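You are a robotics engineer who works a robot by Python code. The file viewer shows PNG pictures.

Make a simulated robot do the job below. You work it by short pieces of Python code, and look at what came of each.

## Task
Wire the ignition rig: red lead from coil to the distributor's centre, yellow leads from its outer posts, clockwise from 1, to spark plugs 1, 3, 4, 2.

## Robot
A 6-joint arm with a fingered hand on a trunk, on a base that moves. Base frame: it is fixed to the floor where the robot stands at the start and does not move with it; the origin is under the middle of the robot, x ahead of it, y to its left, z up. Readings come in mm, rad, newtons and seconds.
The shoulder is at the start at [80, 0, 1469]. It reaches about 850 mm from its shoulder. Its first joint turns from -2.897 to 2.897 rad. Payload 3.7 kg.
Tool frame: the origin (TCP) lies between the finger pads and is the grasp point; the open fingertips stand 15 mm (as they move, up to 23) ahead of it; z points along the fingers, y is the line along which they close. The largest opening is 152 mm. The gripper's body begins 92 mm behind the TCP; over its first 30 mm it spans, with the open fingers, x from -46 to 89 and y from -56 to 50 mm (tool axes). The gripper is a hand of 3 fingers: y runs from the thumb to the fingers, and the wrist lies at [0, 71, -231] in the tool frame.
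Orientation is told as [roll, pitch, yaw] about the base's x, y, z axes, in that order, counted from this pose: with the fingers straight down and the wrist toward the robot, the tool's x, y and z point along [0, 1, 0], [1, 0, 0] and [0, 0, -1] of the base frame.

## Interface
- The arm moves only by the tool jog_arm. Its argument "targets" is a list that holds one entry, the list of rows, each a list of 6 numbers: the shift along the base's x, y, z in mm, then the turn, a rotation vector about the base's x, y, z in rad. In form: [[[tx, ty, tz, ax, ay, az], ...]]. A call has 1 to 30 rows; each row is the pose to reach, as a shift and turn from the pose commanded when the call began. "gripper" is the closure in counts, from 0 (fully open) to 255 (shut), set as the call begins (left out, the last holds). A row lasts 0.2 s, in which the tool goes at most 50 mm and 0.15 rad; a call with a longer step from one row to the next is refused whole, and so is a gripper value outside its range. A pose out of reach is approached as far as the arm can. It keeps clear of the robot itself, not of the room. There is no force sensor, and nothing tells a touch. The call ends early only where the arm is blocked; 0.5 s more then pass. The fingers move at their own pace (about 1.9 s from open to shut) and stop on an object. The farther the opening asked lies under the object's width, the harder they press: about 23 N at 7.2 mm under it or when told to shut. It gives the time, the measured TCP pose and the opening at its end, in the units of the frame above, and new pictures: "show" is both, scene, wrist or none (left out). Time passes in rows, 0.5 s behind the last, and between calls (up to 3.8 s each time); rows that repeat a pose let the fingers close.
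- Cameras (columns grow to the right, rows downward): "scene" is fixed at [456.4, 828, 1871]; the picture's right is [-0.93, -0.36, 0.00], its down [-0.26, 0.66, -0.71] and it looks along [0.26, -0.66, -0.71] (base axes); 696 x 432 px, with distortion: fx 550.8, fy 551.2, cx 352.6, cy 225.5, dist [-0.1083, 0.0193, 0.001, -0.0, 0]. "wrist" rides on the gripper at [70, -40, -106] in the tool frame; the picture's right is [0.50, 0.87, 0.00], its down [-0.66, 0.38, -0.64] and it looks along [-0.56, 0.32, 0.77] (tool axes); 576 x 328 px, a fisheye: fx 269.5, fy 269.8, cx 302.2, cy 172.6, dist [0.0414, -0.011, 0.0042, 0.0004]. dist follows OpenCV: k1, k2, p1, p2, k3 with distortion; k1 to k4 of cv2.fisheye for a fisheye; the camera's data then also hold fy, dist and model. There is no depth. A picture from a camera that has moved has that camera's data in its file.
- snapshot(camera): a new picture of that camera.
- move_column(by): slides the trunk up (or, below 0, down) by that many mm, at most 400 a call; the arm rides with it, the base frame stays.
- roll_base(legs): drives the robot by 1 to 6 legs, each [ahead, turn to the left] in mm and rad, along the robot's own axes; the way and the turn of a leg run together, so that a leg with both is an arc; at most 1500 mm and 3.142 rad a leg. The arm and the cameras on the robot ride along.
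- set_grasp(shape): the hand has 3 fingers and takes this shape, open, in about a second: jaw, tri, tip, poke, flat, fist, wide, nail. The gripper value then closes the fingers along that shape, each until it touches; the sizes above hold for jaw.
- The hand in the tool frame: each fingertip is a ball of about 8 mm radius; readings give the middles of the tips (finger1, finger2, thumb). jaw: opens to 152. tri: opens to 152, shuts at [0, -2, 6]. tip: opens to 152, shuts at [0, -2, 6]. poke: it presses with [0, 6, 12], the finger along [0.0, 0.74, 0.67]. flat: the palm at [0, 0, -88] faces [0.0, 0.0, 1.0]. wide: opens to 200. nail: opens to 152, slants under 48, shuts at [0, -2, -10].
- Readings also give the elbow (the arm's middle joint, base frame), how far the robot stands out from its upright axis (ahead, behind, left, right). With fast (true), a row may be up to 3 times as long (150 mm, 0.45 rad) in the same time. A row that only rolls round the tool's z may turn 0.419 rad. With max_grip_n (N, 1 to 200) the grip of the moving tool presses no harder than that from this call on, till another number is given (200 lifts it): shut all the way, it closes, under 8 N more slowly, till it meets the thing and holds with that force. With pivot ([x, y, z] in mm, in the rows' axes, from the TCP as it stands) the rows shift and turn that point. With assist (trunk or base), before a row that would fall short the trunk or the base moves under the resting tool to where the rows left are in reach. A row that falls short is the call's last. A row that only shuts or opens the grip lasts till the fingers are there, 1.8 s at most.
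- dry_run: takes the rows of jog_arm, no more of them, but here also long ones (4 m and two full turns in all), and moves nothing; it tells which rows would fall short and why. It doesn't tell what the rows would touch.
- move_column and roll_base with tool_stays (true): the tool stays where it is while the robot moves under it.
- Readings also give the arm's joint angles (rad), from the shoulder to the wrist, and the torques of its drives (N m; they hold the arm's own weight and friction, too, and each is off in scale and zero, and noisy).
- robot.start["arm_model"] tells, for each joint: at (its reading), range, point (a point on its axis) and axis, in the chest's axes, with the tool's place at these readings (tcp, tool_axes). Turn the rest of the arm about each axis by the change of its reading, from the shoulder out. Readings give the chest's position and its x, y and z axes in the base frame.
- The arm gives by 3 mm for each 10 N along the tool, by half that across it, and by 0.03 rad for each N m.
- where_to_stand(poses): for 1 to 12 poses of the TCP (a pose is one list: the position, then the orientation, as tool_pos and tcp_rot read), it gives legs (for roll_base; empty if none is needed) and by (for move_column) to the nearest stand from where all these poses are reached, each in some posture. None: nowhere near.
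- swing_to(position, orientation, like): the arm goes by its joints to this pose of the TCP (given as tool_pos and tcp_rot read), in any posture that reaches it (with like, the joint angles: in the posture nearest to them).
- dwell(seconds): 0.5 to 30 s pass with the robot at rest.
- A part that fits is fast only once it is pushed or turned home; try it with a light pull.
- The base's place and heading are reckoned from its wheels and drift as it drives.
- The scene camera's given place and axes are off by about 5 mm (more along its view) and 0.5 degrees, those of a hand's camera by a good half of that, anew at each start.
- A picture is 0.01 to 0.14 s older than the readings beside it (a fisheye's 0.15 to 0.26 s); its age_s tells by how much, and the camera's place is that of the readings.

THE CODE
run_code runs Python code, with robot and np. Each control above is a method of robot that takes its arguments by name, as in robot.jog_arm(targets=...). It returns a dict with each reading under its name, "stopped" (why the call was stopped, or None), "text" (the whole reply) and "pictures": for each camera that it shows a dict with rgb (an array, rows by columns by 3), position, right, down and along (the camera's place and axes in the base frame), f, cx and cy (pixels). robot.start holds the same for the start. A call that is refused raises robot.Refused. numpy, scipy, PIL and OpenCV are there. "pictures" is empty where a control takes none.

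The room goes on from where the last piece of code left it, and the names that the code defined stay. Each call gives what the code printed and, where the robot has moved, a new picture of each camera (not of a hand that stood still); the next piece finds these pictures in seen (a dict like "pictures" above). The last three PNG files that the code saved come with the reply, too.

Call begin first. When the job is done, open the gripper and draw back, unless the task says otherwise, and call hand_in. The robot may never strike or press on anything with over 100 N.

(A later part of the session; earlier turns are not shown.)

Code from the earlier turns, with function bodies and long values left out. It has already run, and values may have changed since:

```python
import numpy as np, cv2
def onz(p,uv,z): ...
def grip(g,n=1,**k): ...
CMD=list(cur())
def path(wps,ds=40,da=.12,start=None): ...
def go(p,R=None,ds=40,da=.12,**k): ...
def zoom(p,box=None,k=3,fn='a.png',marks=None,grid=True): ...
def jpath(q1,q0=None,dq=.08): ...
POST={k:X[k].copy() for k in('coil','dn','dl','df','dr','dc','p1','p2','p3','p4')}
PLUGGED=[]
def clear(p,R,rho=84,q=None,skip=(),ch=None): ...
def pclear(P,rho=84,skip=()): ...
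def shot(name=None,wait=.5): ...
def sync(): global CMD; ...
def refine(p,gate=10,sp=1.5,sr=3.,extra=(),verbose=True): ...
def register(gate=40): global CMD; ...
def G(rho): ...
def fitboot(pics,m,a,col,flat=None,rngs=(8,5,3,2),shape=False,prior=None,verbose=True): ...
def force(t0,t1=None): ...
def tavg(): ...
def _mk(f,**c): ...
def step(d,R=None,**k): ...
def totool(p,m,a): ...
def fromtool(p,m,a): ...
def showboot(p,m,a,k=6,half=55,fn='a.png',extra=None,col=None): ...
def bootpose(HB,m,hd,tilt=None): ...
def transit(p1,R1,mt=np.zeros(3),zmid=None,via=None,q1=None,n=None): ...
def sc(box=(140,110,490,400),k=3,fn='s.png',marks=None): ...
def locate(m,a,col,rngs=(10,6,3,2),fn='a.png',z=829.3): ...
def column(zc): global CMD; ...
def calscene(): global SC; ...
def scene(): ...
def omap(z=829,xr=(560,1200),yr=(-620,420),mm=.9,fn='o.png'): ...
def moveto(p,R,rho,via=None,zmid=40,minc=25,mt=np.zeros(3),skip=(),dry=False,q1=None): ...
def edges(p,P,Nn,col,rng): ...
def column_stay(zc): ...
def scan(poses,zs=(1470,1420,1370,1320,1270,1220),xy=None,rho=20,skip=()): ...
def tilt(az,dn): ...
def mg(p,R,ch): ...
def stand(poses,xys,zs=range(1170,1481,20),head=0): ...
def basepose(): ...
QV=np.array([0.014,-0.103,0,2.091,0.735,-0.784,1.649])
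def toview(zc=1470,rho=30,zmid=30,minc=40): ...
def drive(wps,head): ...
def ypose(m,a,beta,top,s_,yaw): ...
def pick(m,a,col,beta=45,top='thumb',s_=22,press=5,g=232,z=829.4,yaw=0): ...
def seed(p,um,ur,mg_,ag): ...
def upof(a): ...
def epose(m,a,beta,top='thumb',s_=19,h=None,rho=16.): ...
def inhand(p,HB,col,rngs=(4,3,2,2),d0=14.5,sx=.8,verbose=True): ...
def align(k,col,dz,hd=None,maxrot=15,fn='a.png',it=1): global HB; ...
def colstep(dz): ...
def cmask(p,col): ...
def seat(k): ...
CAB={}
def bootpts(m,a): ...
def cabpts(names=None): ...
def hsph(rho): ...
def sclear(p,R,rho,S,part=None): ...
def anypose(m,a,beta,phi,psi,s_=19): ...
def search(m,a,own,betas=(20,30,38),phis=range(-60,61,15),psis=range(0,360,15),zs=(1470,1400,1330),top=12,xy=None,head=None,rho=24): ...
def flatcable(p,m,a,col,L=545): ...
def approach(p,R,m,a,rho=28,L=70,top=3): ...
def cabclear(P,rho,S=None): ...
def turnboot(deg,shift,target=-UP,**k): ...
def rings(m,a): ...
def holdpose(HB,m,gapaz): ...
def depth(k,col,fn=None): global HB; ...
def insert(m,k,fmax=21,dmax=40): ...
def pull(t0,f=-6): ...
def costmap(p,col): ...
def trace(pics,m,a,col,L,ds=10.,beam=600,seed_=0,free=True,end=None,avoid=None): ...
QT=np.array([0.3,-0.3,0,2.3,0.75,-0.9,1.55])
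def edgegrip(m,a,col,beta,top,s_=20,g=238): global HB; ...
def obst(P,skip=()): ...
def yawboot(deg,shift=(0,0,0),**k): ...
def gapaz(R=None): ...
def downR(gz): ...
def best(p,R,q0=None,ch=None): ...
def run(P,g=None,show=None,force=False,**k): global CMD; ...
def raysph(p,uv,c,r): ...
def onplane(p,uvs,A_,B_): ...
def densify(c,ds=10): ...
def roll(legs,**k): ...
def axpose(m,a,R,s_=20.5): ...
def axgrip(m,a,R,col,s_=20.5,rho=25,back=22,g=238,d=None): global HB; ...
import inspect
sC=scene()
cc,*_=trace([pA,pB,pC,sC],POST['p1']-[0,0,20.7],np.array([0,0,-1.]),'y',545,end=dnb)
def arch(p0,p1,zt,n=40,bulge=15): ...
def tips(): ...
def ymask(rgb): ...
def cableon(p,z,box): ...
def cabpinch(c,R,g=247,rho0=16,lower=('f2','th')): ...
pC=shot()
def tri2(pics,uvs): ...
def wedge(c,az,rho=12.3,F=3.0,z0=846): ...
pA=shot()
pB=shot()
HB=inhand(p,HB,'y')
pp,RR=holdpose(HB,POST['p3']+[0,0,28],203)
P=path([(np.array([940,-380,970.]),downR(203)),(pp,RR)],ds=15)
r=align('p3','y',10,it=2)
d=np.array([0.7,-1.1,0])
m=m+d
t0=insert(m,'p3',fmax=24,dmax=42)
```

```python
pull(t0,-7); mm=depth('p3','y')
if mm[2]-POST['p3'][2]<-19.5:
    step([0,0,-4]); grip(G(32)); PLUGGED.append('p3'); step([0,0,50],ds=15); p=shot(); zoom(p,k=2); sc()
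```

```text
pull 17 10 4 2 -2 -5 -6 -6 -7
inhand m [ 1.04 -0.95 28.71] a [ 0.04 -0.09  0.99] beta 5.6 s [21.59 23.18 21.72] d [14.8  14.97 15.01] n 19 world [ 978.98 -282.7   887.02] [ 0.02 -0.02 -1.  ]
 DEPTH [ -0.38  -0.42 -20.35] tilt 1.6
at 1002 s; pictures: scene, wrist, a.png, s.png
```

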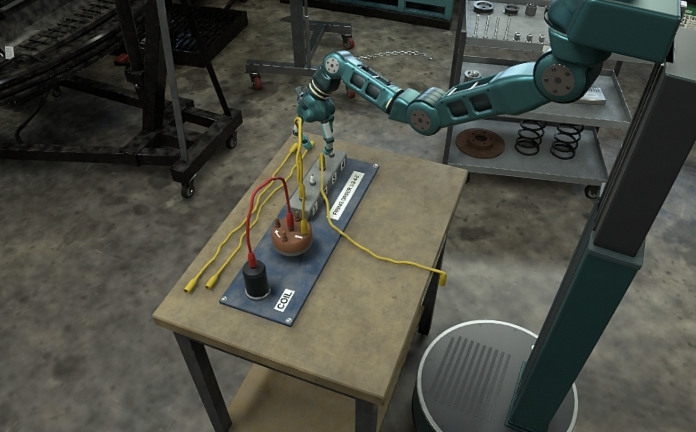

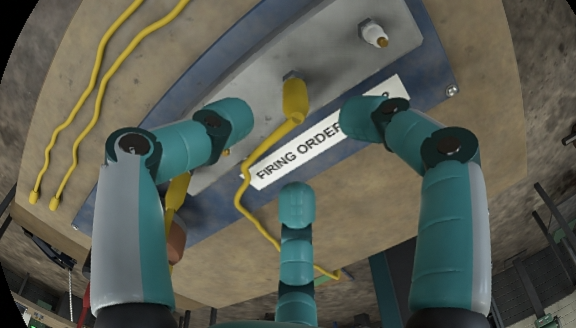

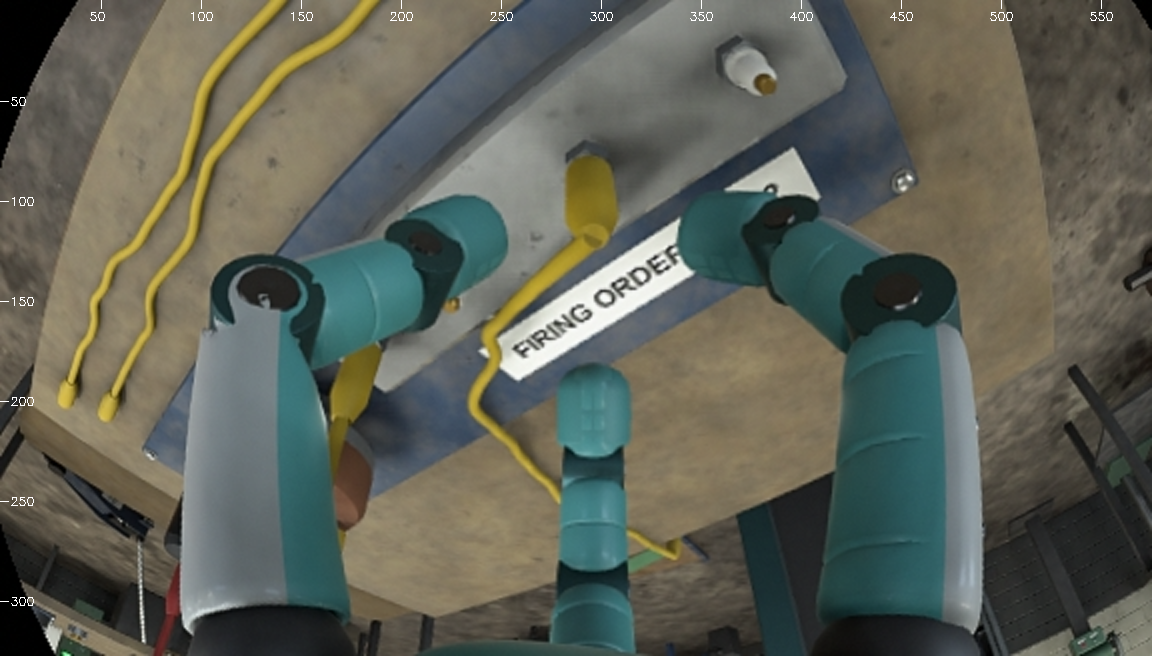

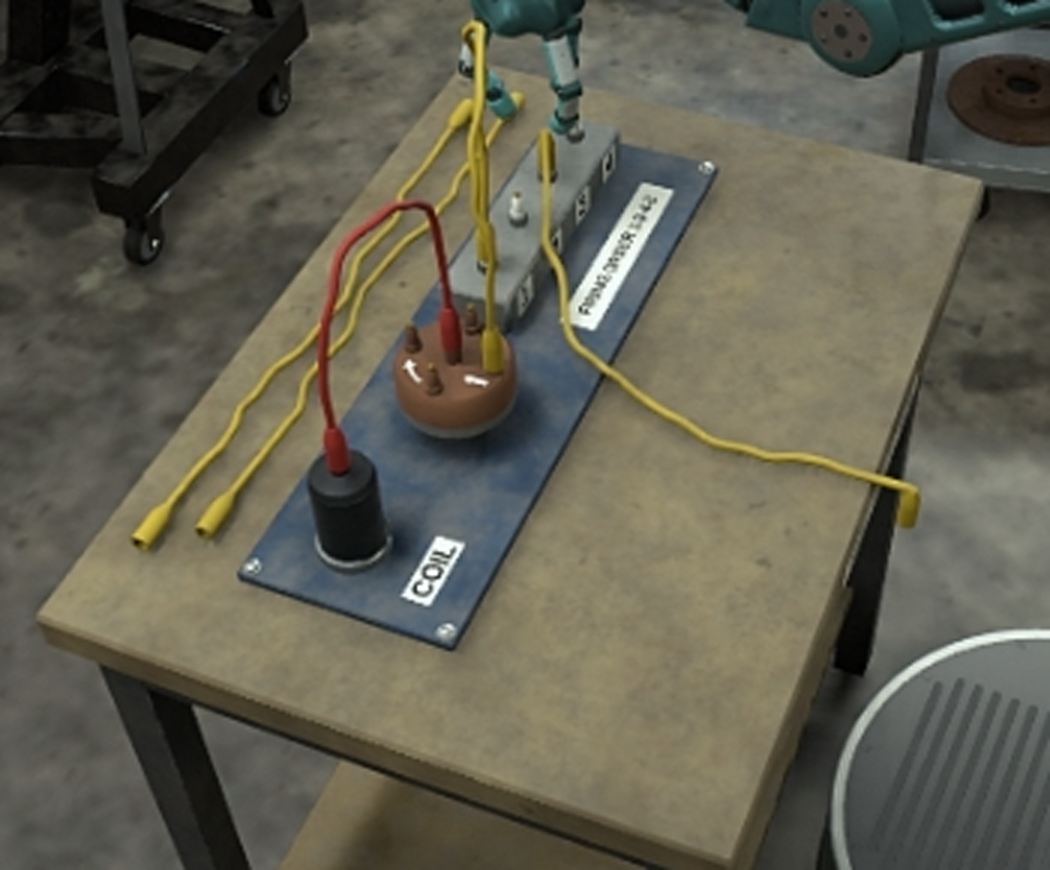

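```python
pA=refine(p); go(np.array([860,-290,1000.]),downR(203)); pB=refine(shot()); go(np.array([720,-250,1000.]),downR(215)); pC=shot(); sC=scene(); zoom(pC,k=2)
cc,*_=trace([pA,pB,pC,sC],POST['p3']-[0,0,20.6],np.array([0,0,-1.]),'y',545); print(np.round(cc[::4]),np.round(cc[-1]))
CAB['B']=cc; CAB.pop('y1',None)
pk=(np.array([555,-100,807.]),downR(120)); 
for xy in [(150,-100),(200,-100),(230,-50),(200,0),(200,30),(250,-250)]:
    print(xy); scan([(pk[0]+[0,0,60],pk[1]),pk,(pk[0]+[60,40,140],downR(90))],zs=(1470,1400,1330),xy=xy,rho=25)
pd_=POST['dl']+[0,0,6.5]
for xy in [(335,30),(335,100),(335,-40)]:
    print(xy); scan([(pd_+[-100,40,50],downR(3)),(pd_+[0,0,45],downR(3)),(pd_-[0,0,12],downR(3))],zs=(1330,1300,1270,1240,1210),xy=xy,rho=14,skip=('dl',))
```

```text
refine n 71 d [ 1.29  0.12 -0.58 -0.92 -0.31  1.69] res 0.24 tcp shift [ 1.24 -0.09 -0.64]
refine n 104 d [ 1.23 -0.59  0.03 -0.87  2.44 -0.37] res 0.22 tcp shift [ 0.98 -0.66  0.13]
Traceback (most recent call last):
  File "code174", line 1, in <module>
    pA=refine(p); go(np.array([860,-290,1000.]),downR(203)); pB=refine(shot()); go(np.array([720,-250,1000.]),downR(215)); pC=shot(); sC=scene(); zoom(pC,k=2)
                                                                                ~~^^^^^^^^^^^^^^^^^^^^^^^^^^^^^^^^^^^^^^^
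  File "code5", line 43, in go
    def go(p,R=None,ds=40,da=.12,**k): return run(path([(p,R)],ds,da),**k)
                                              ~~~^^^^^^^^^^^^^^^^^^^^^^^^^
  File "code105", line 7, in run
    if (mm<0.0 or jump>0.5) and not force: raise Exception(f'path bad margin {mm} jump {jump}')
                                           ^^^^^^^^^^^^^^^^^^^^^^^^^^^^^^^^^^^^^^^^^^^^^^^^^^^^
Exception: path bad margin -0.01061254779929488 jump 0.15592551563511514
at 1004 s; pictures: scene, wrist
```

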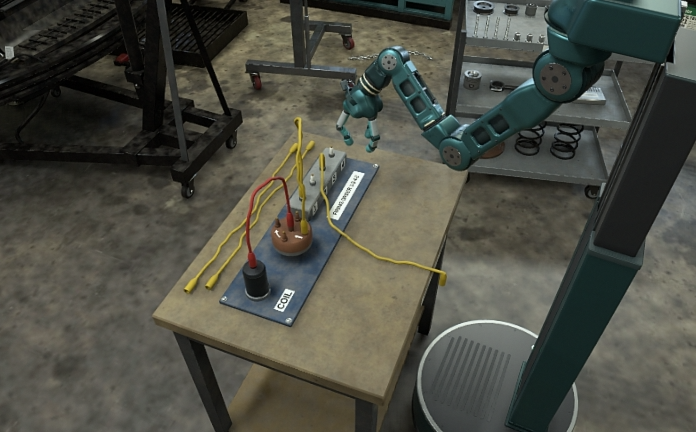

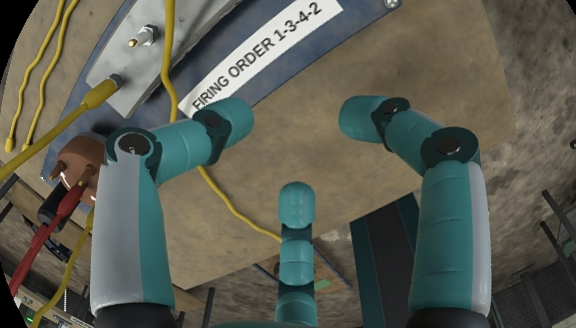

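```python
sC=scene()
cc,*_=trace([pA,pB,sC],POST['p3']-[0,0,20.6],np.array([0,0,-1.]),'y',545,end=np.array([555,-100,822.])); print(np.round(cc[::4]),np.round(cc[-1]))
CAB['B']=cc; CAB.pop('y1',None)
pk=(np.array([555,-100,807.]),downR(120)); 
for xy in [(150,-100),(200,-100),(230,-50),(200,0),(200,30),(250,-250)]:
    print(xy); scan([(pk[0]+[0,0,60],pk[1]),pk,(pk[0]+[60,40,140],downR(90))],zs=(1470,1400,1330),xy=xy,rho=25)
pd_=POST['dl']+[0,0,6.5]
for xy in [(335,30),(335,100),(335,-40)]:
    print(xy); scan([(pd_+[-100,40,50],downR(3)),(pd_+[0,0,45],downR(3)),(pd_-[0,0,12],downR(3))],zs=(1330,1300,1270,1240,1210),xy=xy,rho=14,skip=('dl',))
```

```text
trace cost/pt/view 2.25 end [568.8  -83.43 823.06] [-1.   -0.08  0.  ] top 930.0
[[ 979. -282.  930.]
 [ 965. -252.  909.]
 [ 953. -220.  888.]
 [ 937. -188.  871.]
 [ 912. -161.  855.]
 [ 891. -129.  850.]
 [ 856. -111.  844.]
 [ 821.  -95.  833.]
 [ 785.  -82.  825.]
 [ 747.  -69.  823.]
 [ 707.  -67.  823.]
 [ 667.  -71.  824.]
 [ 628.  -77.  824.]
 [ 589.  -81.  824.]] [569. -83. 823.]
(150, -100)
1470 ['0.35/1.6/39', '0.39/1.3/6', '0.09/1.5/112']
1400 ['0.35/1.8/39', '0.35/1.6/6', '   --   ']
1330 ['0.20/2.1/39', '0.36/1.9/6', '   --   ']
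(200, -100)
1470 ['0.21/1.7/39', '0.25/1.5/6', '0.01/1.7/112']
1400 ['0.21/2.0/39', '0.21/1.8/6', '   --   ']
1330 ['0.16/2.2/39', '0.22/2.0/6', '   --   ']
(230, -50)
1470 ['0.10/1.8/39', '0.14/1.6/6', '0.06/1.8/112']
1400 ['0.10/2.1/39', '0.09/1.9/6', '   --   ']
1330 ['0.16/2.3/39', '0.10/2.1/6', '   --   ']
(200, 0)
1470 ['0.19/1.8/39', '0.23/1.5/6', '0.18/1.7/112']
1400 ['0.19/2.0/39', '0.19/1.8/6', '   --   ']
1330 ['0.25/2.2/39', '0.20/2.0/6', '   --   ']
(200, 30)
1470 ['0.21/1.7/39', '0.25/1.5/6', '0.24/1.7/112']
1400 ['0.21/2.0/39', '0.20/1.8/6', '0.05/1.9/112']
1330 ['0.27/2.2/39', '0.22/2.0/6', '   --   ']
(250, -250)
1470 ['0.21/1.6/39', '0.37/1.3/6', '   --   ']
1400 ['0.01/1.9/39', '0.18/1.7/6', '   --   ']
1330 ['   --   ', '   --   ', '   --   ']
(335, 30)
1330 ['   --   ', '   --   ', '   --   ']
1300 ['   --   ', '   --   ', '   --   ']
1270 ['   --   ', '   --   ', '   --   ']
1240 ['   --   ', '   --   ', '   --   ']
1210 ['   --   ', '   --   ', '   --   ']
(335, 100)
1330 ['   --   ', '   --   ', '   --   ']
1300 ['   --   ', '   --   ', '   --   ']
1270 ['   --   ', '   --   ', '   --   ']
1240 ['   --   ', '   --   ', '   --   ']
1210 ['   --   ', '   --   ', '   --   ']
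(335, -40)
1330 ['   --   ', '   --   ', '   --   ']
1300 ['   --   ', '   --   ', '   --   ']
1270 ['   --   ', '   --   ', '   --   ']
1240 ['   --   ', '   --   ', '   --   ']
1210 ['   --   ', '   --   ', '   --   ']
at 1004 s; pictures: none, as the robot has not moved
```

```python
from scipy.spatial.transform import Rotation as Ro_
def leanR(gz,laz,be):
    ax=np.array([-np.sin(np.radians(laz)),np.cos(np.radians(laz)),0.])
    return Ro_.from_rotvec(ax*np.radians(be)).as_matrix()@downR(gz)
print(leanR(0,180,20)[:,2])
for be in (10,15,20,25):
    R=leanR(5,185,be); print('beta',be)
    scan([(pd_+[-100,40,50],R),(pd_+[0,0,45],R),(pd_-[0,0,12],R)],zs=(1370,1320,1270),xy=(335,30),rho=14,skip=('dl',))
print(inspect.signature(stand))
R=downR(3)
for xy,hd in [((900,585),-np.pi/2),((800,585),-1.2),((700,585),-1.0),((860,585),0.)]:
    print(xy,hd, stand([(pd_+[-100,40,50],R),(pd_+[0,0,45],R),(pd_-[0,0,12],R)],[xy],range(1270,1471,50),hd))
print(np.round(CAB['red'][::2]))
```

```text
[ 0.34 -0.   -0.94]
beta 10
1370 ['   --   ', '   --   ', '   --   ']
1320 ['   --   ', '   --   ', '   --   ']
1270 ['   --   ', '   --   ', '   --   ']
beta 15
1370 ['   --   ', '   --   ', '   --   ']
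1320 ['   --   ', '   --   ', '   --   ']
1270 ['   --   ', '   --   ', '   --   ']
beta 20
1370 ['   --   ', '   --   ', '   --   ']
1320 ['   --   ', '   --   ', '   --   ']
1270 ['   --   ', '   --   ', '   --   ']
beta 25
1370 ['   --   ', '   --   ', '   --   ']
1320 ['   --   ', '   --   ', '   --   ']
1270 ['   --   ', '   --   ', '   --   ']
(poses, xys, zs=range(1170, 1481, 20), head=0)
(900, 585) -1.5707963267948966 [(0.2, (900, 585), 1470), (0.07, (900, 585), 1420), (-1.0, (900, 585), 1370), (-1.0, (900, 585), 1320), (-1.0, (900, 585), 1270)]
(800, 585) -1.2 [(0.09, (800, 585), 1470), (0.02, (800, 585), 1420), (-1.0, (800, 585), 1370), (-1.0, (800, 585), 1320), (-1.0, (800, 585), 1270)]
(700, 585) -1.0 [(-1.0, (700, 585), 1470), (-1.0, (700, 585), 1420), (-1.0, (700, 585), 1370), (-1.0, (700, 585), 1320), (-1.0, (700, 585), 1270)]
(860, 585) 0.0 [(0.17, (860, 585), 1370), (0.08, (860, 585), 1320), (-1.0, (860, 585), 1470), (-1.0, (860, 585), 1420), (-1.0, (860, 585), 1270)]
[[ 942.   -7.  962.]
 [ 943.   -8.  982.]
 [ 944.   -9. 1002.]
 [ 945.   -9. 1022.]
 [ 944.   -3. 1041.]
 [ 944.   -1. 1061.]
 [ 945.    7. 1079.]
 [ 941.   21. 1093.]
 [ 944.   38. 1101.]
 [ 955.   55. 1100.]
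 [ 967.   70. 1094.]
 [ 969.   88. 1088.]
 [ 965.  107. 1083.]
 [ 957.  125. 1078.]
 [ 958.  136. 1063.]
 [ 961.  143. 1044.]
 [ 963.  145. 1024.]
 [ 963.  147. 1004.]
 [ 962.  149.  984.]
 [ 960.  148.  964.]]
at 1004 s; pictures: none, as the robot has not moved
```

```python
for gz,be in ((5,0),(5,10),(5,15),(5,20),(5,25),(5,30)):
    R=leanR(gz,185,be); print('beta',be)
    scan([(pd_+[-100,40,50],R),(pd_+[0,0,45],R),(pd_-[0,0,12],R)],zs=(1478,1440,1400),xy=(335,30),rho=14,skip=('dl',))
R=downR(243); print('243')
scan([(pd_+[-100,40,50],R),(pd_+[0,0,45],R),(pd_-[0,0,12],R)],zs=(1478,1440,1400),xy=(335,30),rho=14,skip=('dl',))
R=downR(3)
for xy,hd in [((900,585),-np.pi/2),((960,585),-np.pi/2),((1020,585),-np.pi/2),((900,585),0.),((960,585),0.)]:
    print(xy,hd, stand([(pd_+[-100,40,50],R),(pd_+[0,0,45],R),(pd_-[0,0,12],R)],[xy],range(1318,1479,40),hd))
```

```text
beta 0
1478 ['   --   ', '   --   ', '   --   ']
1440 ['   --   ', '   --   ', '   --   ']
1400 ['   --   ', '   --   ', '   --   ']
beta 10
1478 ['   --   ', '   --   ', '   --   ']
1440 ['   --   ', '   --   ', '   --   ']
1400 ['   --   ', '   --   ', '0.09/0.4/-1']
beta 15
1478 ['   --   ', '0.07/0.7/16', '   --   ']
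1440 ['   --   ', '   --   ', '0.20/0.5/-3']
1400 ['   --   ', '   --   ', '   --   ']
beta 20
1478 ['   --   ', '0.04/0.9/17', '0.36/0.5/-6']
1440 ['   --   ', '   --   ', '0.13/0.8/-6']
1400 ['   --   ', '   --   ', '   --   ']
beta 25
1478 ['   --   ', '0.06/1.1/17', '0.31/0.8/-8']
1440 ['   --   ', '   --   ', '0.13/1.0/-8']
1400 ['   --   ', '   --   ', '   --   ']
beta 30
1478 ['   --   ', '0.09/1.2/18', '0.32/0.9/-11']
1440 ['   --   ', '   --   ', '0.16/1.1/-11']
1400 ['   --   ', '   --   ', '0.02/1.3/-11']
243
1478 ['0.44/1.6/65', '0.61/1.0/14', '0.62/0.7/1']
1440 ['0.33/1.7/65', '0.49/1.1/14', '0.67/0.9/1']
1400 ['0.22/1.8/65', '0.39/1.2/14', '0.54/1.1/1']
(900, 585) -1.5707963267948966 [(0.23, (900, 585), 1478), (0.12, (900, 585), 1438), (0.02, (900, 585), 1398), (-1.0, (900, 585), 1358), (-1.0, (900, 585), 1318)]
(960, 585) -1.5707963267948966 [(0.28, (960, 585), 1478), (0.17, (960, 585), 1438), (0.08, (960, 585), 1398), (-1.0, (960, 585), 1358), (-1.0, (960, 585), 1318)]
(1020, 585) -1.5707963267948966 [(0.36, (1020, 585), 1478), (0.25, (1020, 585), 1438), (0.15, (1020, 585), 1398), (0.06, (1020, 585), 1358), (-1.0, (1020, 585), 1318)]
(900, 585) 0.0 [(0.22, (900, 585), 1358), (0.13, (900, 585), 1318), (0.02, (900, 585), 1398), (-1.0, (900, 585), 1478), (-1.0, (900, 585), 1438)]
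(960, 585) 0.0 [(0.29, (960, 585), 1358), (0.2, (960, 585), 1318), (0.02, (960, 585), 1398), (-1.0, (960, 585), 1478), (-1.0, (960, 585), 1438)]
at 1004 s; pictures: none, as the robot has not moved
```

```python
chain=[((200,50),60,[(np.array([555,-90,867.]),downR(115)),(np.array([555,-90,807.]),downR(115)),(np.array([660,30,920.]),downR(95))]),
((200,50),70,[(np.array([660,30,920.]),downR(95))]),
((280,275),70,[(np.array([660,30,920.]),downR(95)),(np.array([740,90,945.]),downR(65))]),
((360,500),70,[(np.array([740,90,945.]),downR(65))]),
((501,599),0,[(np.array([740,90,945.]),downR(65)),(np.array([800,110,960.]),downR(30))]),
((750,599),0,[(np.array([800,110,960.]),downR(30))]),
((990,599),0,[(np.array([800,110,960.]),downR(30)),(np.array([800,110,960.]),downR(10))]),
((990,599),-45,[(np.array([800,110,960.]),downR(10))]),
((990,599),-90,[(np.array([800,110,960.]),downR(10)),(pd_+[0,0,45],downR(3)),(pd_-[0,0,12],downR(3))])]
for xy,hd,ps in chain:
    print(xy,hd,[(a,c) for a,b,c in stand(ps,[xy],(1400,1440,1475),np.radians(hd))])
print(QV,QT); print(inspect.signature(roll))
P=moveto(np.array([680,-250,1000.]),downR(240),30,dry=True)
```

```text
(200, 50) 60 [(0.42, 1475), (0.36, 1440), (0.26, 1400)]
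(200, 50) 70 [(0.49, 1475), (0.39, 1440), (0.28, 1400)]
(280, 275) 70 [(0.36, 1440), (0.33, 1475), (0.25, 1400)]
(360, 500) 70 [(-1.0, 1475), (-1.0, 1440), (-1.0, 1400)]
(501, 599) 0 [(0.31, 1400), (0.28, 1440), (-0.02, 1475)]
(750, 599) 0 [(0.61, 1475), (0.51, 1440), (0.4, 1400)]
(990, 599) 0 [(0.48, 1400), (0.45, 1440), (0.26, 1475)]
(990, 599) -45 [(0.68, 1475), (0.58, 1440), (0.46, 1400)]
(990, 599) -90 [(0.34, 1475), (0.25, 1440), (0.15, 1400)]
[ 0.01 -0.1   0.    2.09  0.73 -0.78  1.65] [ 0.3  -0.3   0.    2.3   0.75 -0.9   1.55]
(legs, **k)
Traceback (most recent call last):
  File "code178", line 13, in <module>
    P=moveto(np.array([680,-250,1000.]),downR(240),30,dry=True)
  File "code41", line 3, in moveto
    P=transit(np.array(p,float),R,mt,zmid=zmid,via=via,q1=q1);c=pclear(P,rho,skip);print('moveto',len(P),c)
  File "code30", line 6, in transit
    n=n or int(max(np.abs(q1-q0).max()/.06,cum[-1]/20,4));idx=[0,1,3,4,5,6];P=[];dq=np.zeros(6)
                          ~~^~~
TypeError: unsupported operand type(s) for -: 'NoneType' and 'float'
at 1004 s; pictures: none, as the robot has not moved
```

```python
column(1475)
go(np.array([790,-290,1080.]),downR(215))
P=jpath(QV); print(len(P),np.round(P[-1][0]),pclear(P,32),cabclear(P,32))
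```

```text
14 [ 880. -172. 1099.] (np.float64(0.22), np.float64(0.08), (np.float64(160.6), 'p1')) [150. 135. 122. 111. 100.  92.  85.  79.  74.  70.  67.  66.  65.  65.]
at 1006 s; pictures: scene, wrist
```

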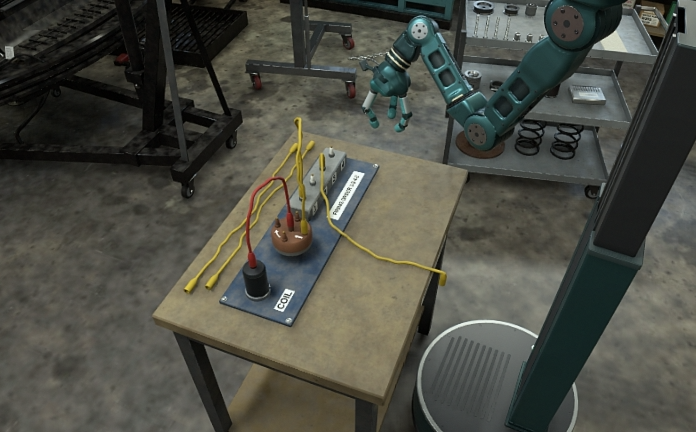

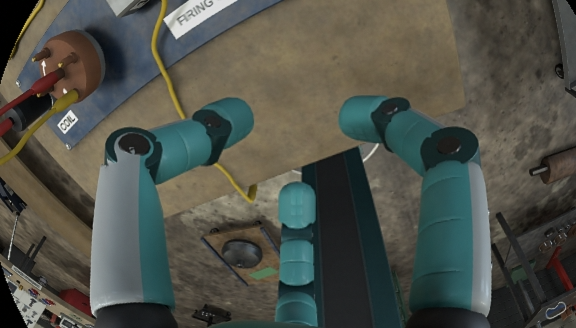

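```python
p=shot()
for uv in [(203,237),(245,220),(284,250),(245,283)]: print(np.round(onz(p,uv,80.)))
print(basepose())
roll([[-210,0]]); print(basepose(),CMD[0])
```

```text
[-239.  973.   80.]
[-196.  569.   80.]
[-604.  496.   80.]
[-959. 1085.   80.]
(np.float64(332.5302790110948), np.float64(-168.86905045028638), np.float64(-0.06548051641020629))
base [ 115.76 -153.5    -0.07]
(np.float64(115.76434120318291), np.float64(-153.5038883536309), np.float64(-0.06938581584098016)) [ 575.13 -278.35 1079.89]
at 1012 s; pictures: scene, wrist
```

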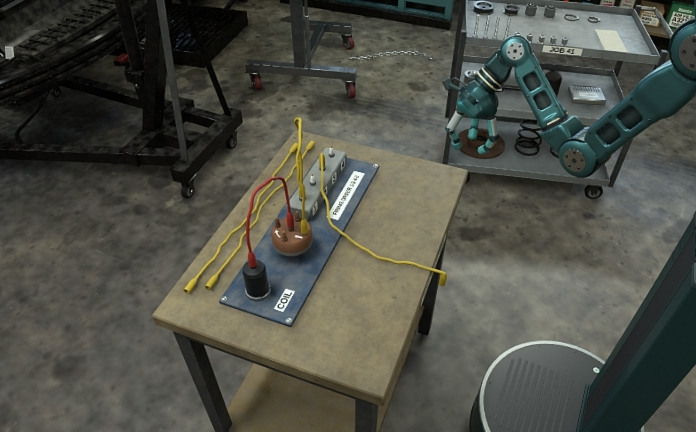

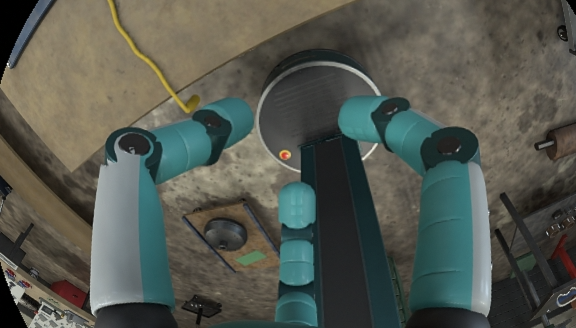

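```python
p=shot(); print(np.round(onz(p,(200,305),20.)))
P=jpath(QV); print(np.round(P[-1][0]),pclear(P,32),cabclear(P,32).min()); run(P)
drive([(200,63)],np.radians(70)); print(basepose())
p=shot(); zoom(p,k=2)
```

```text
[-1627.  2109.    20.]
[ 664. -159. 1099.] (np.float64(0.22), np.float64(0.08), (np.float64(218.4), 'table')) 238.0
base [208.12  67.83   1.2 ]
(np.float64(208.12033434746465), np.float64(67.82625087357282), np.float64(1.20268327809912))
at 1024 s; pictures: scene, wrist, a.png
```

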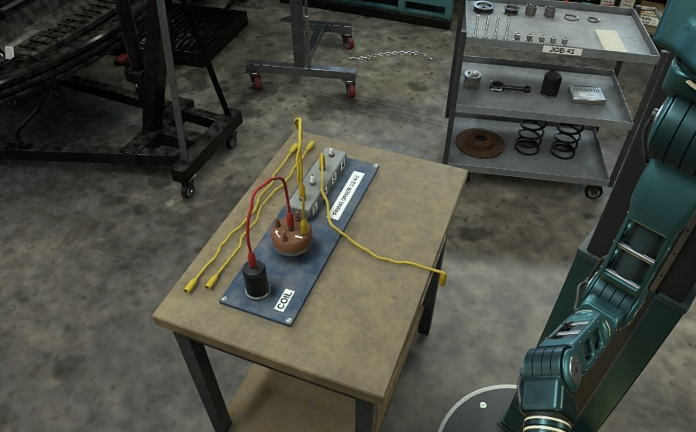

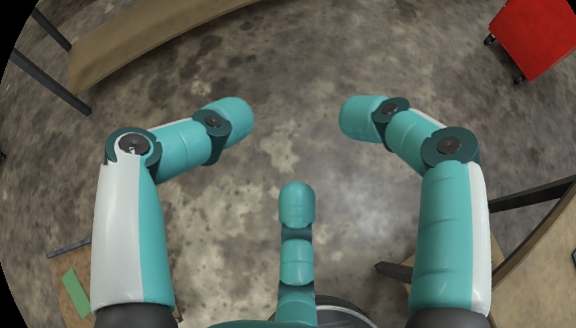

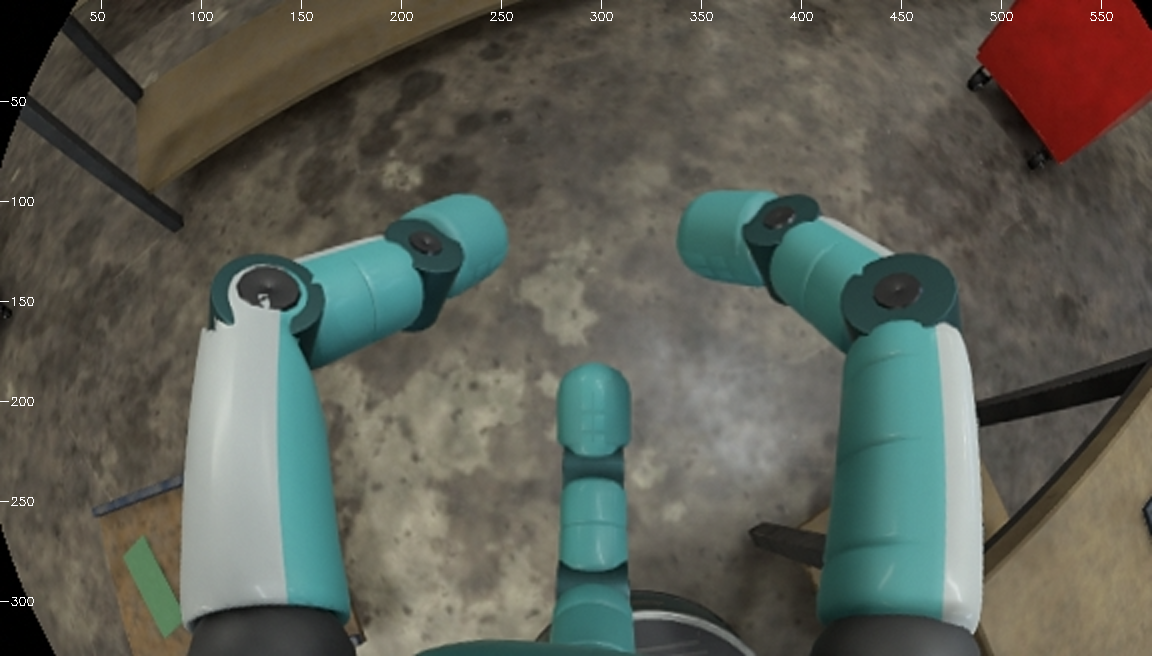

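```python
for uv in [(90,113),(76,94),(488,43),(518,82),(377,267)]: print(np.round(onz(p,uv,0.)))
q=QV.copy(); q[0]=-1.35
P=jpath(q); print(np.round(P[-1][0]),pclear(P,32),cabclear(P,32).min()); run(P)
register(40); sync(); p=shot(); zoom(p,k=2)
```

```text
[-472. 1770.    0.]
[-575. 2005.    0.]
[2181. 1068.    0.]
[2188.  711.    0.]
[623. 272.   0.]
[-173.  369. 1100.] (np.float64(0.25), np.float64(0.08), (np.float64(403.5), 'table')) 445.0
Traceback (most recent call last):
  File "code182", line 4, in <module>
    register(40); sync(); p=shot(); zoom(p,k=2)
    ~~~~~~~~^^^^
  File "code20", line 76, in register
    p=shot();Xq,Xm=matches(p,gate);a_,b_=Xq[:,:2]-Xq[:,:2].mean(0),Xm[:,:2]-Xm[:,:2].mean(0)
                   ~~~~~~~^^^^^^^^
  File "code20", line 64, in matches
    M,inl=cv2.estimateAffinePartial2D(Xq[:,:2].astype(np.float32),Xm[:,:2].astype(np.float32),ransacReprojThreshold=2.5,maxIters=5000);inl=inl.ravel()>0
          ~~~~~~~~~~~~~~~~~~~~~~~~~~~^^^^^^^^^^^^^^^^^^^^^^^^^^^^^^^^^^^^^^^^^^^^^^^^^^^^^^^^^^^^^^^^^^^^^^^^^^^^^^^^^^^^^^^^^^^^^^^^^
cv2.error: OpenCV(4.12.0) /io/opencv/modules/calib3d/src/ptsetreg.cpp:176: error: (-215:Assertion failed) count >= 0 && count2 == count in function 'run'
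at 1029 s; pictures: scene, wrist
```

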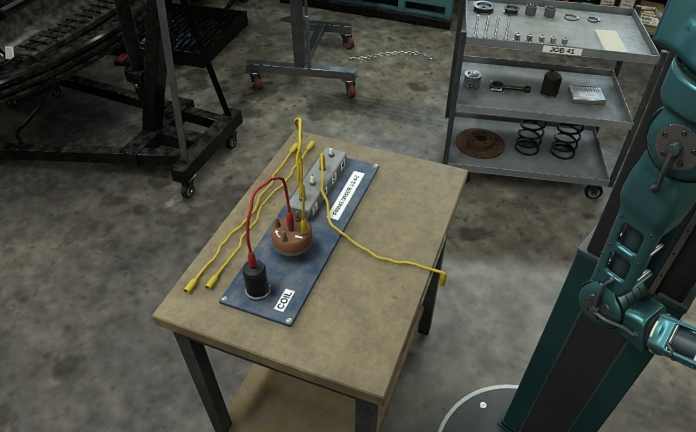

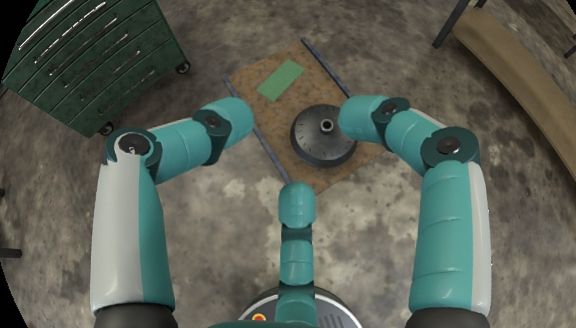

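```python
q=QV.copy(); q[0]=1.35
P=jpath(q); print(np.round(P[-1][0]),pclear(P,32),cabclear(P,32).min())
assert cabclear(P,32).min()>50
run(P)
register(40); sync(); p=shot(); zoom(p,k=2); print(basepose())
```

```text
[ 703.  113. 1099.] (np.float64(0.24), np.float64(0.08), (np.float64(237.7), 'table')) 172.0
register n 170 dtheta -8.5 shift [  3.15 -11.48   0.18]
(np.float64(212.1098814321869), np.float64(62.91006350180804), np.float64(1.1941478014856388))
at 1038 s; pictures: scene, wrist, a.png
```

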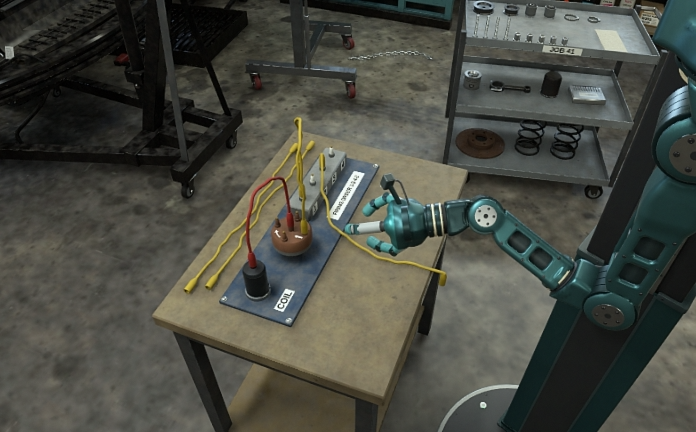

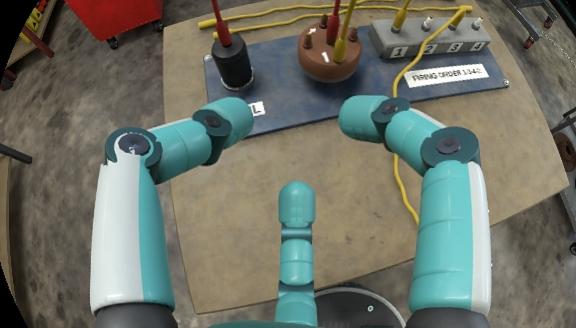

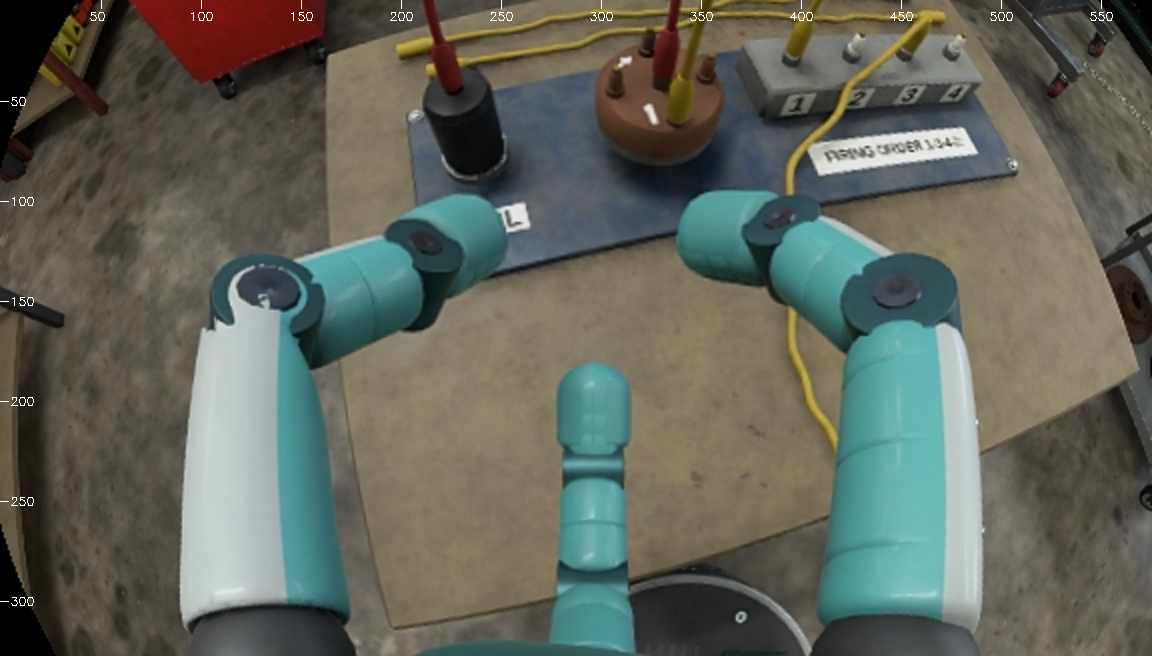

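```python
P=moveto(np.array([552,-85,885.]),downR(120),32,dry=True); print(cabclear(P,32).min())
run(P); sync(); pA=shot(); step([-15,20,-20]); pB=shot(); zoom(pA,k=2,fn='b.png'); zoom(pB,k=2)
```

```text
moveto 69 (np.float64(0.07), np.float64(0.13), (np.float64(55.2), 'table'))
51.0
at 1056 s; pictures: scene, wrist, b.png, a.png
```

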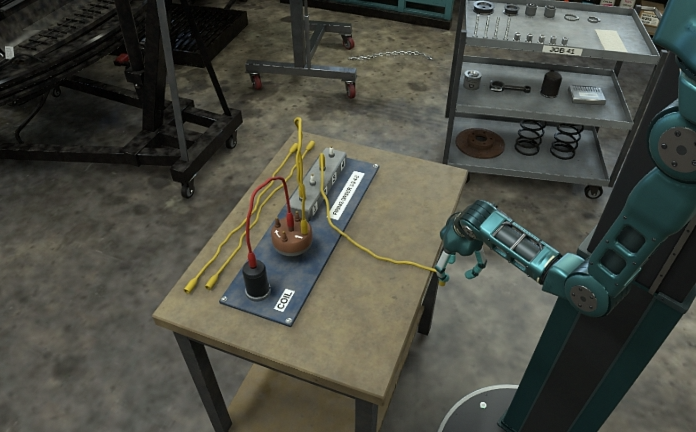

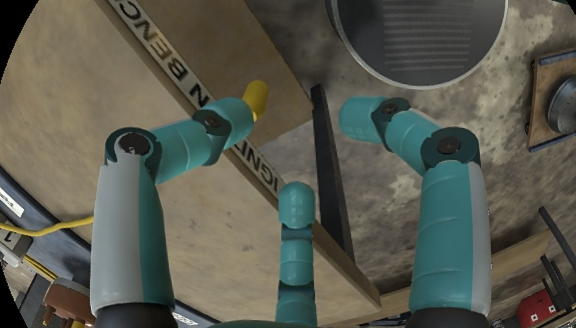

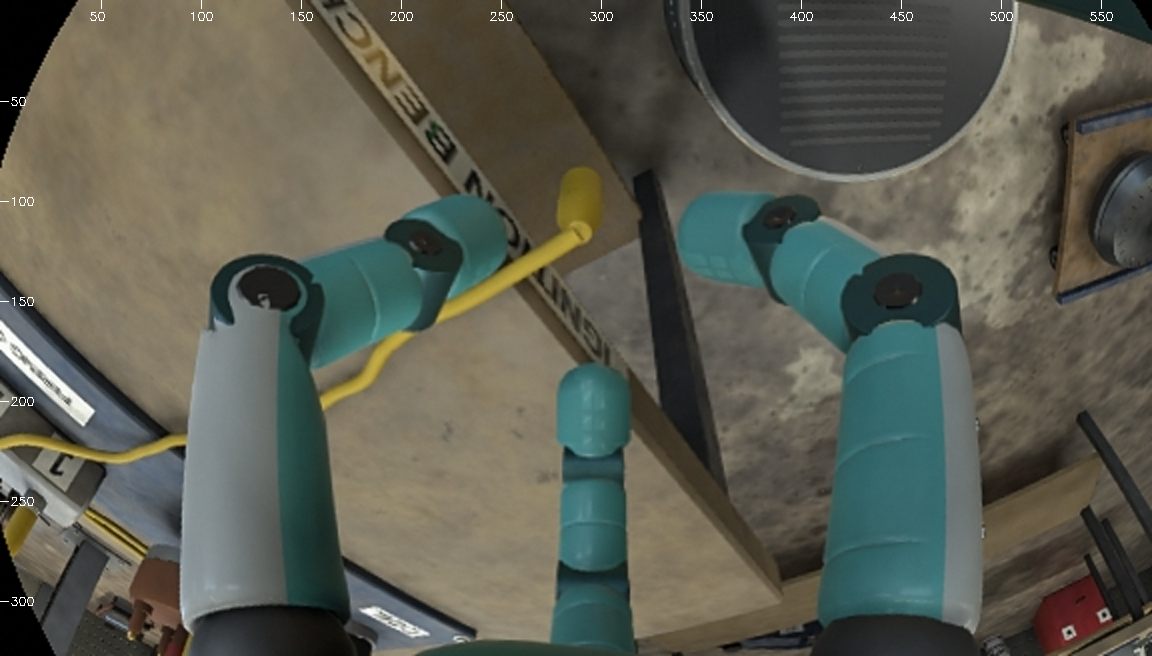

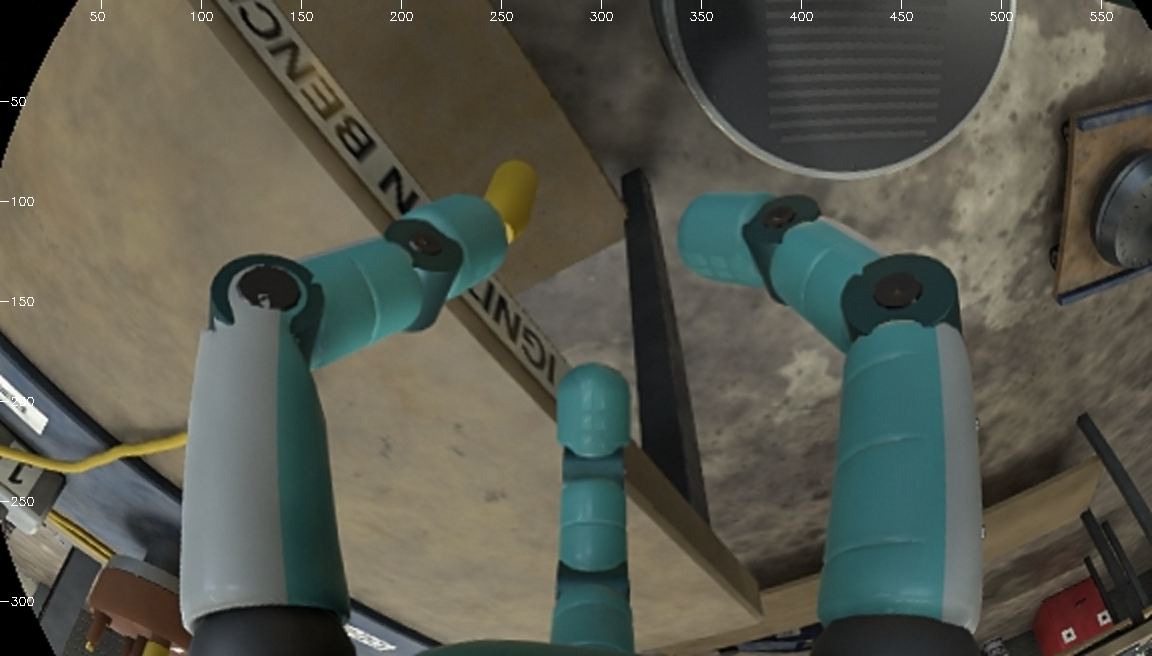

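```python
step([20,-30,0]); pC=shot()
rt=onz(pA,(290,115),823.); print(rt, tri2([pA,pB],[(290,92),(258,89)]))
mb,ab=fitboot([pA,pB,pC],rt-[0,0,43],np.array([0,0,-1.]),'y')[:2]; showboot(pC,mb,ab,col='y')
for p_,uvs in ((pA,[(165,22),(213,87),(320,215),(380,287)]),): print([np.round(onz(p_,uv,821.)[:2],1).tolist() for uv in uvs])
print(onz(pA,(265,133),824.5),onz(pA,(230,153),824.5))
for az in (110,115,120,125):
    R=downR(az); pp=axpose(mb,np.array([0,0,-1.]),R); pp=pp[0] if isinstance(pp,tuple) else pp
    print(az,np.round(pp),clear(pp,R,25),clear(pp,R,22),clear(pp,R,15))
```

```text
[561.46 -77.86 823.  ] [565.12 -74.78 771.66]
boot [563.4  -76.54 777.65] [-0.02 -0.03 -1.  ] az -123.2 n [45, 41, 46] res 0.22 
[[594.2, -178.7], [595.8, -123.5], [593.0, 28.8], [591.9, 223.6]]
[584.38 -75.21 824.5 ] [618.38 -74.48 824.5 ]
110 [563. -77. 804.] (np.float64(-7.7), 'table') (np.float64(-7.4), 'table') (np.float64(-5.4), 'table')
115 [563. -77. 804.] (np.float64(-5.8), 'table') (np.float64(-5.0), 'table') (np.float64(-2.9), 'table')
120 [563. -77. 804.] (np.float64(-2.9), 'table') (np.float64(-2.1), 'table') (np.float64(-0.2), 'table')
125 [563. -77. 804.] (np.float64(-5.8), 'table') (np.float64(-5.0), 'table') (np.float64(-2.9), 'table')
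at 1057 s; pictures: scene, wrist, a.png
```

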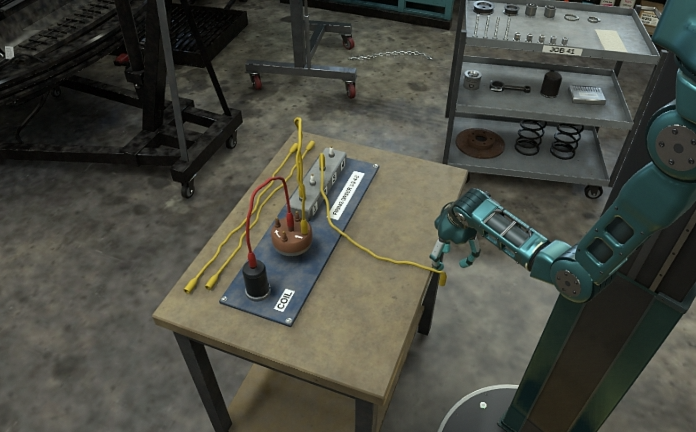

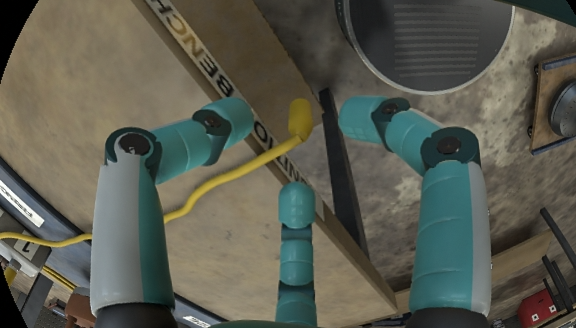

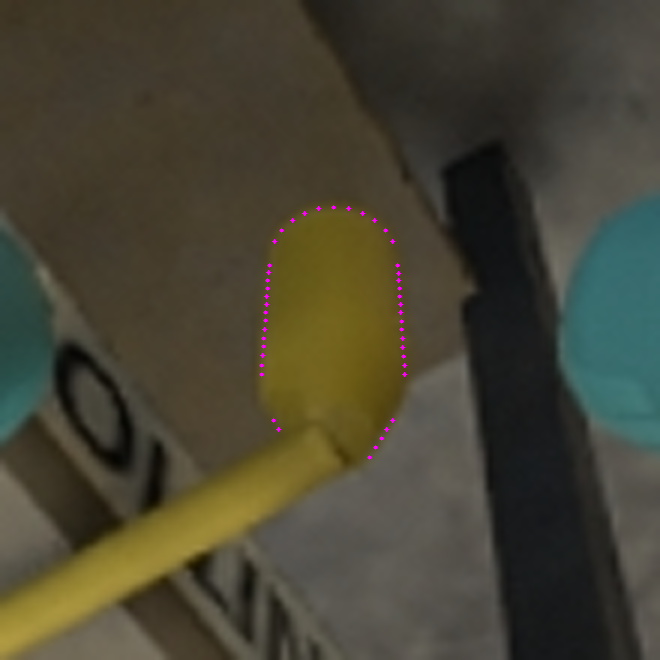

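```python
W=cableon(pC,824.5,(600,700,-110,-40))
for x in range(605,700,10):
    k=abs(W[:,0]-x)<3
    if k.sum(): print(x,k.sum(),np.round([W[k,1].min(),W[k,1].mean(),W[k,1].max()],1))
go(np.array([600,-75,870.]),downR(95)); sync(); p=shot()
W=cableon(p,824.5,(600,700,-110,-40))
for x in range(605,700,10):
    k=abs(W[:,0]-x)<3
    if k.sum(): print(x,k.sum(),np.round([W[k,1].min(),W[k,1].mean(),W[k,1].max()],1))
zoom(p,k=2)
```

```text
605 57 [-79.3 -76.3 -73.1]
615 50 [-79.1 -76.2 -73.5]
625 48 [-80.3 -77.2 -74.3]
635 44 [-80.9 -78.3 -75.5]
645 45 [-81.  -78.  -74.8]
655 37 [-79.7 -76.6 -73.7]
665 34 [-77.1 -73.9 -70.4]
675 30 [-73.  -69.5 -66. ]
685 24 [-70.  -67.6 -65.5]
695 28 [-71.4 -68.3 -65.4]
605 83 [-78.6 -75.4 -71.9]
615 77 [-78.6 -75.3 -71.6]
625 70 [-79.6 -76.3 -72.8]
635 61 [-80.6 -77.7 -74.6]
645 55 [-80.4 -77.4 -74.4]
655 52 [-79.1 -76.  -72.8]
665 46 [-77.1 -73.8 -70. ]
675 42 [-73.6 -69.7 -65.6]
685 41 [-69.9 -66.9 -63.8]
695 33 [-70.1 -67.3 -64.5]
at 1059 s; pictures: scene, wrist, a.png
```

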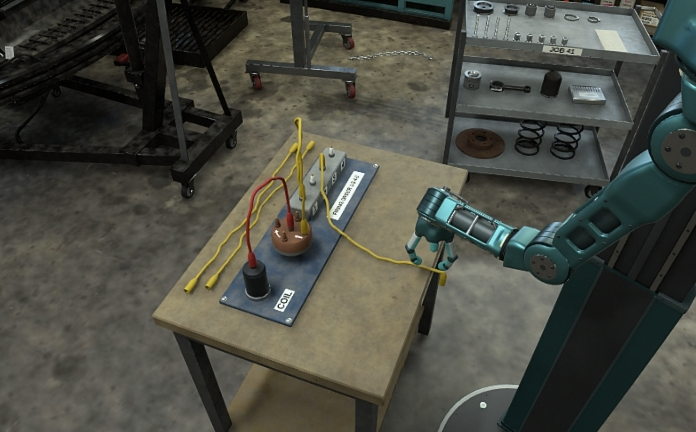

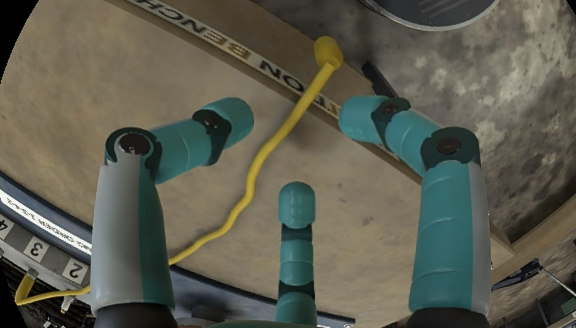

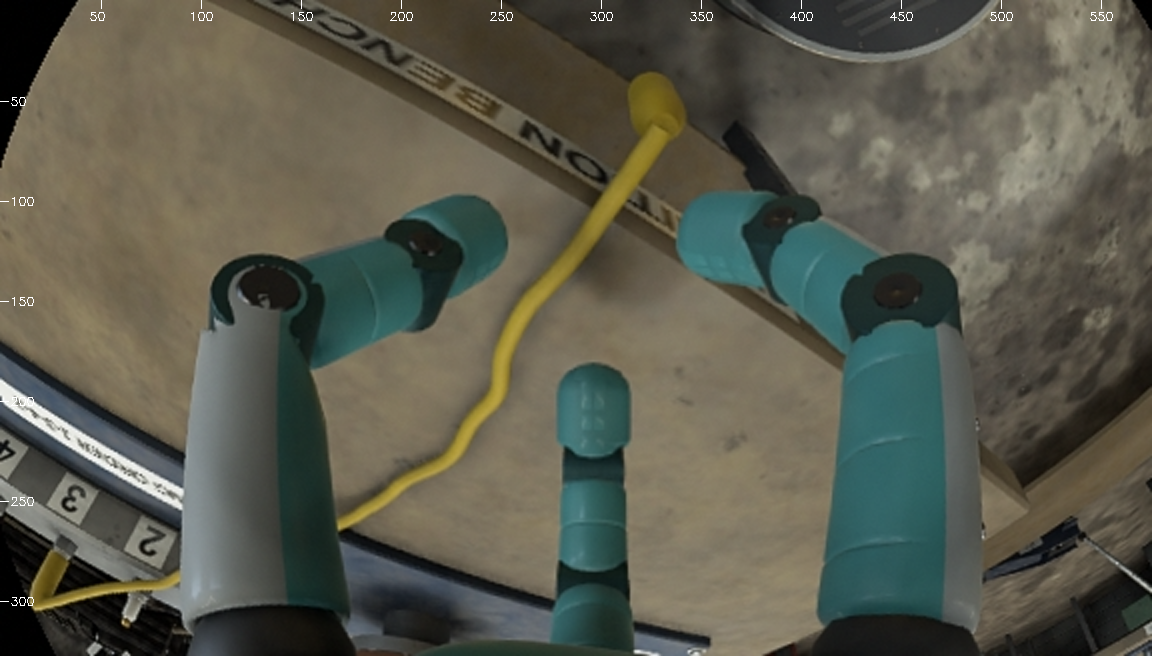

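```python
t0=wedge([631,-77],86,F=3.0); step([-22,-8,0],ds=4); print(force(t0)); p=shot(); zoom(p,k=2,fn='b.png')
step([0,0,25],ds=5); grip(G(30)); go(np.array([548,-88,872.]),downR(120)); sync(); pA=shot(); step([8,-14,-8]); pB=shot(); zoom(pB,k=2)
```

```text
843.0 0.2 | 841.5 0.2 | 840.0 0.0 | 838.5 2.8 | 837.0 6.0 | [[9.5, 6.8, 6.5], [-11.3, 5.7, 6.2], [-0.3, -11.7, 6.2]]
[0.92 0.61 5.3 ]
at 1074 s; pictures: scene, wrist, b.png, a.png
```

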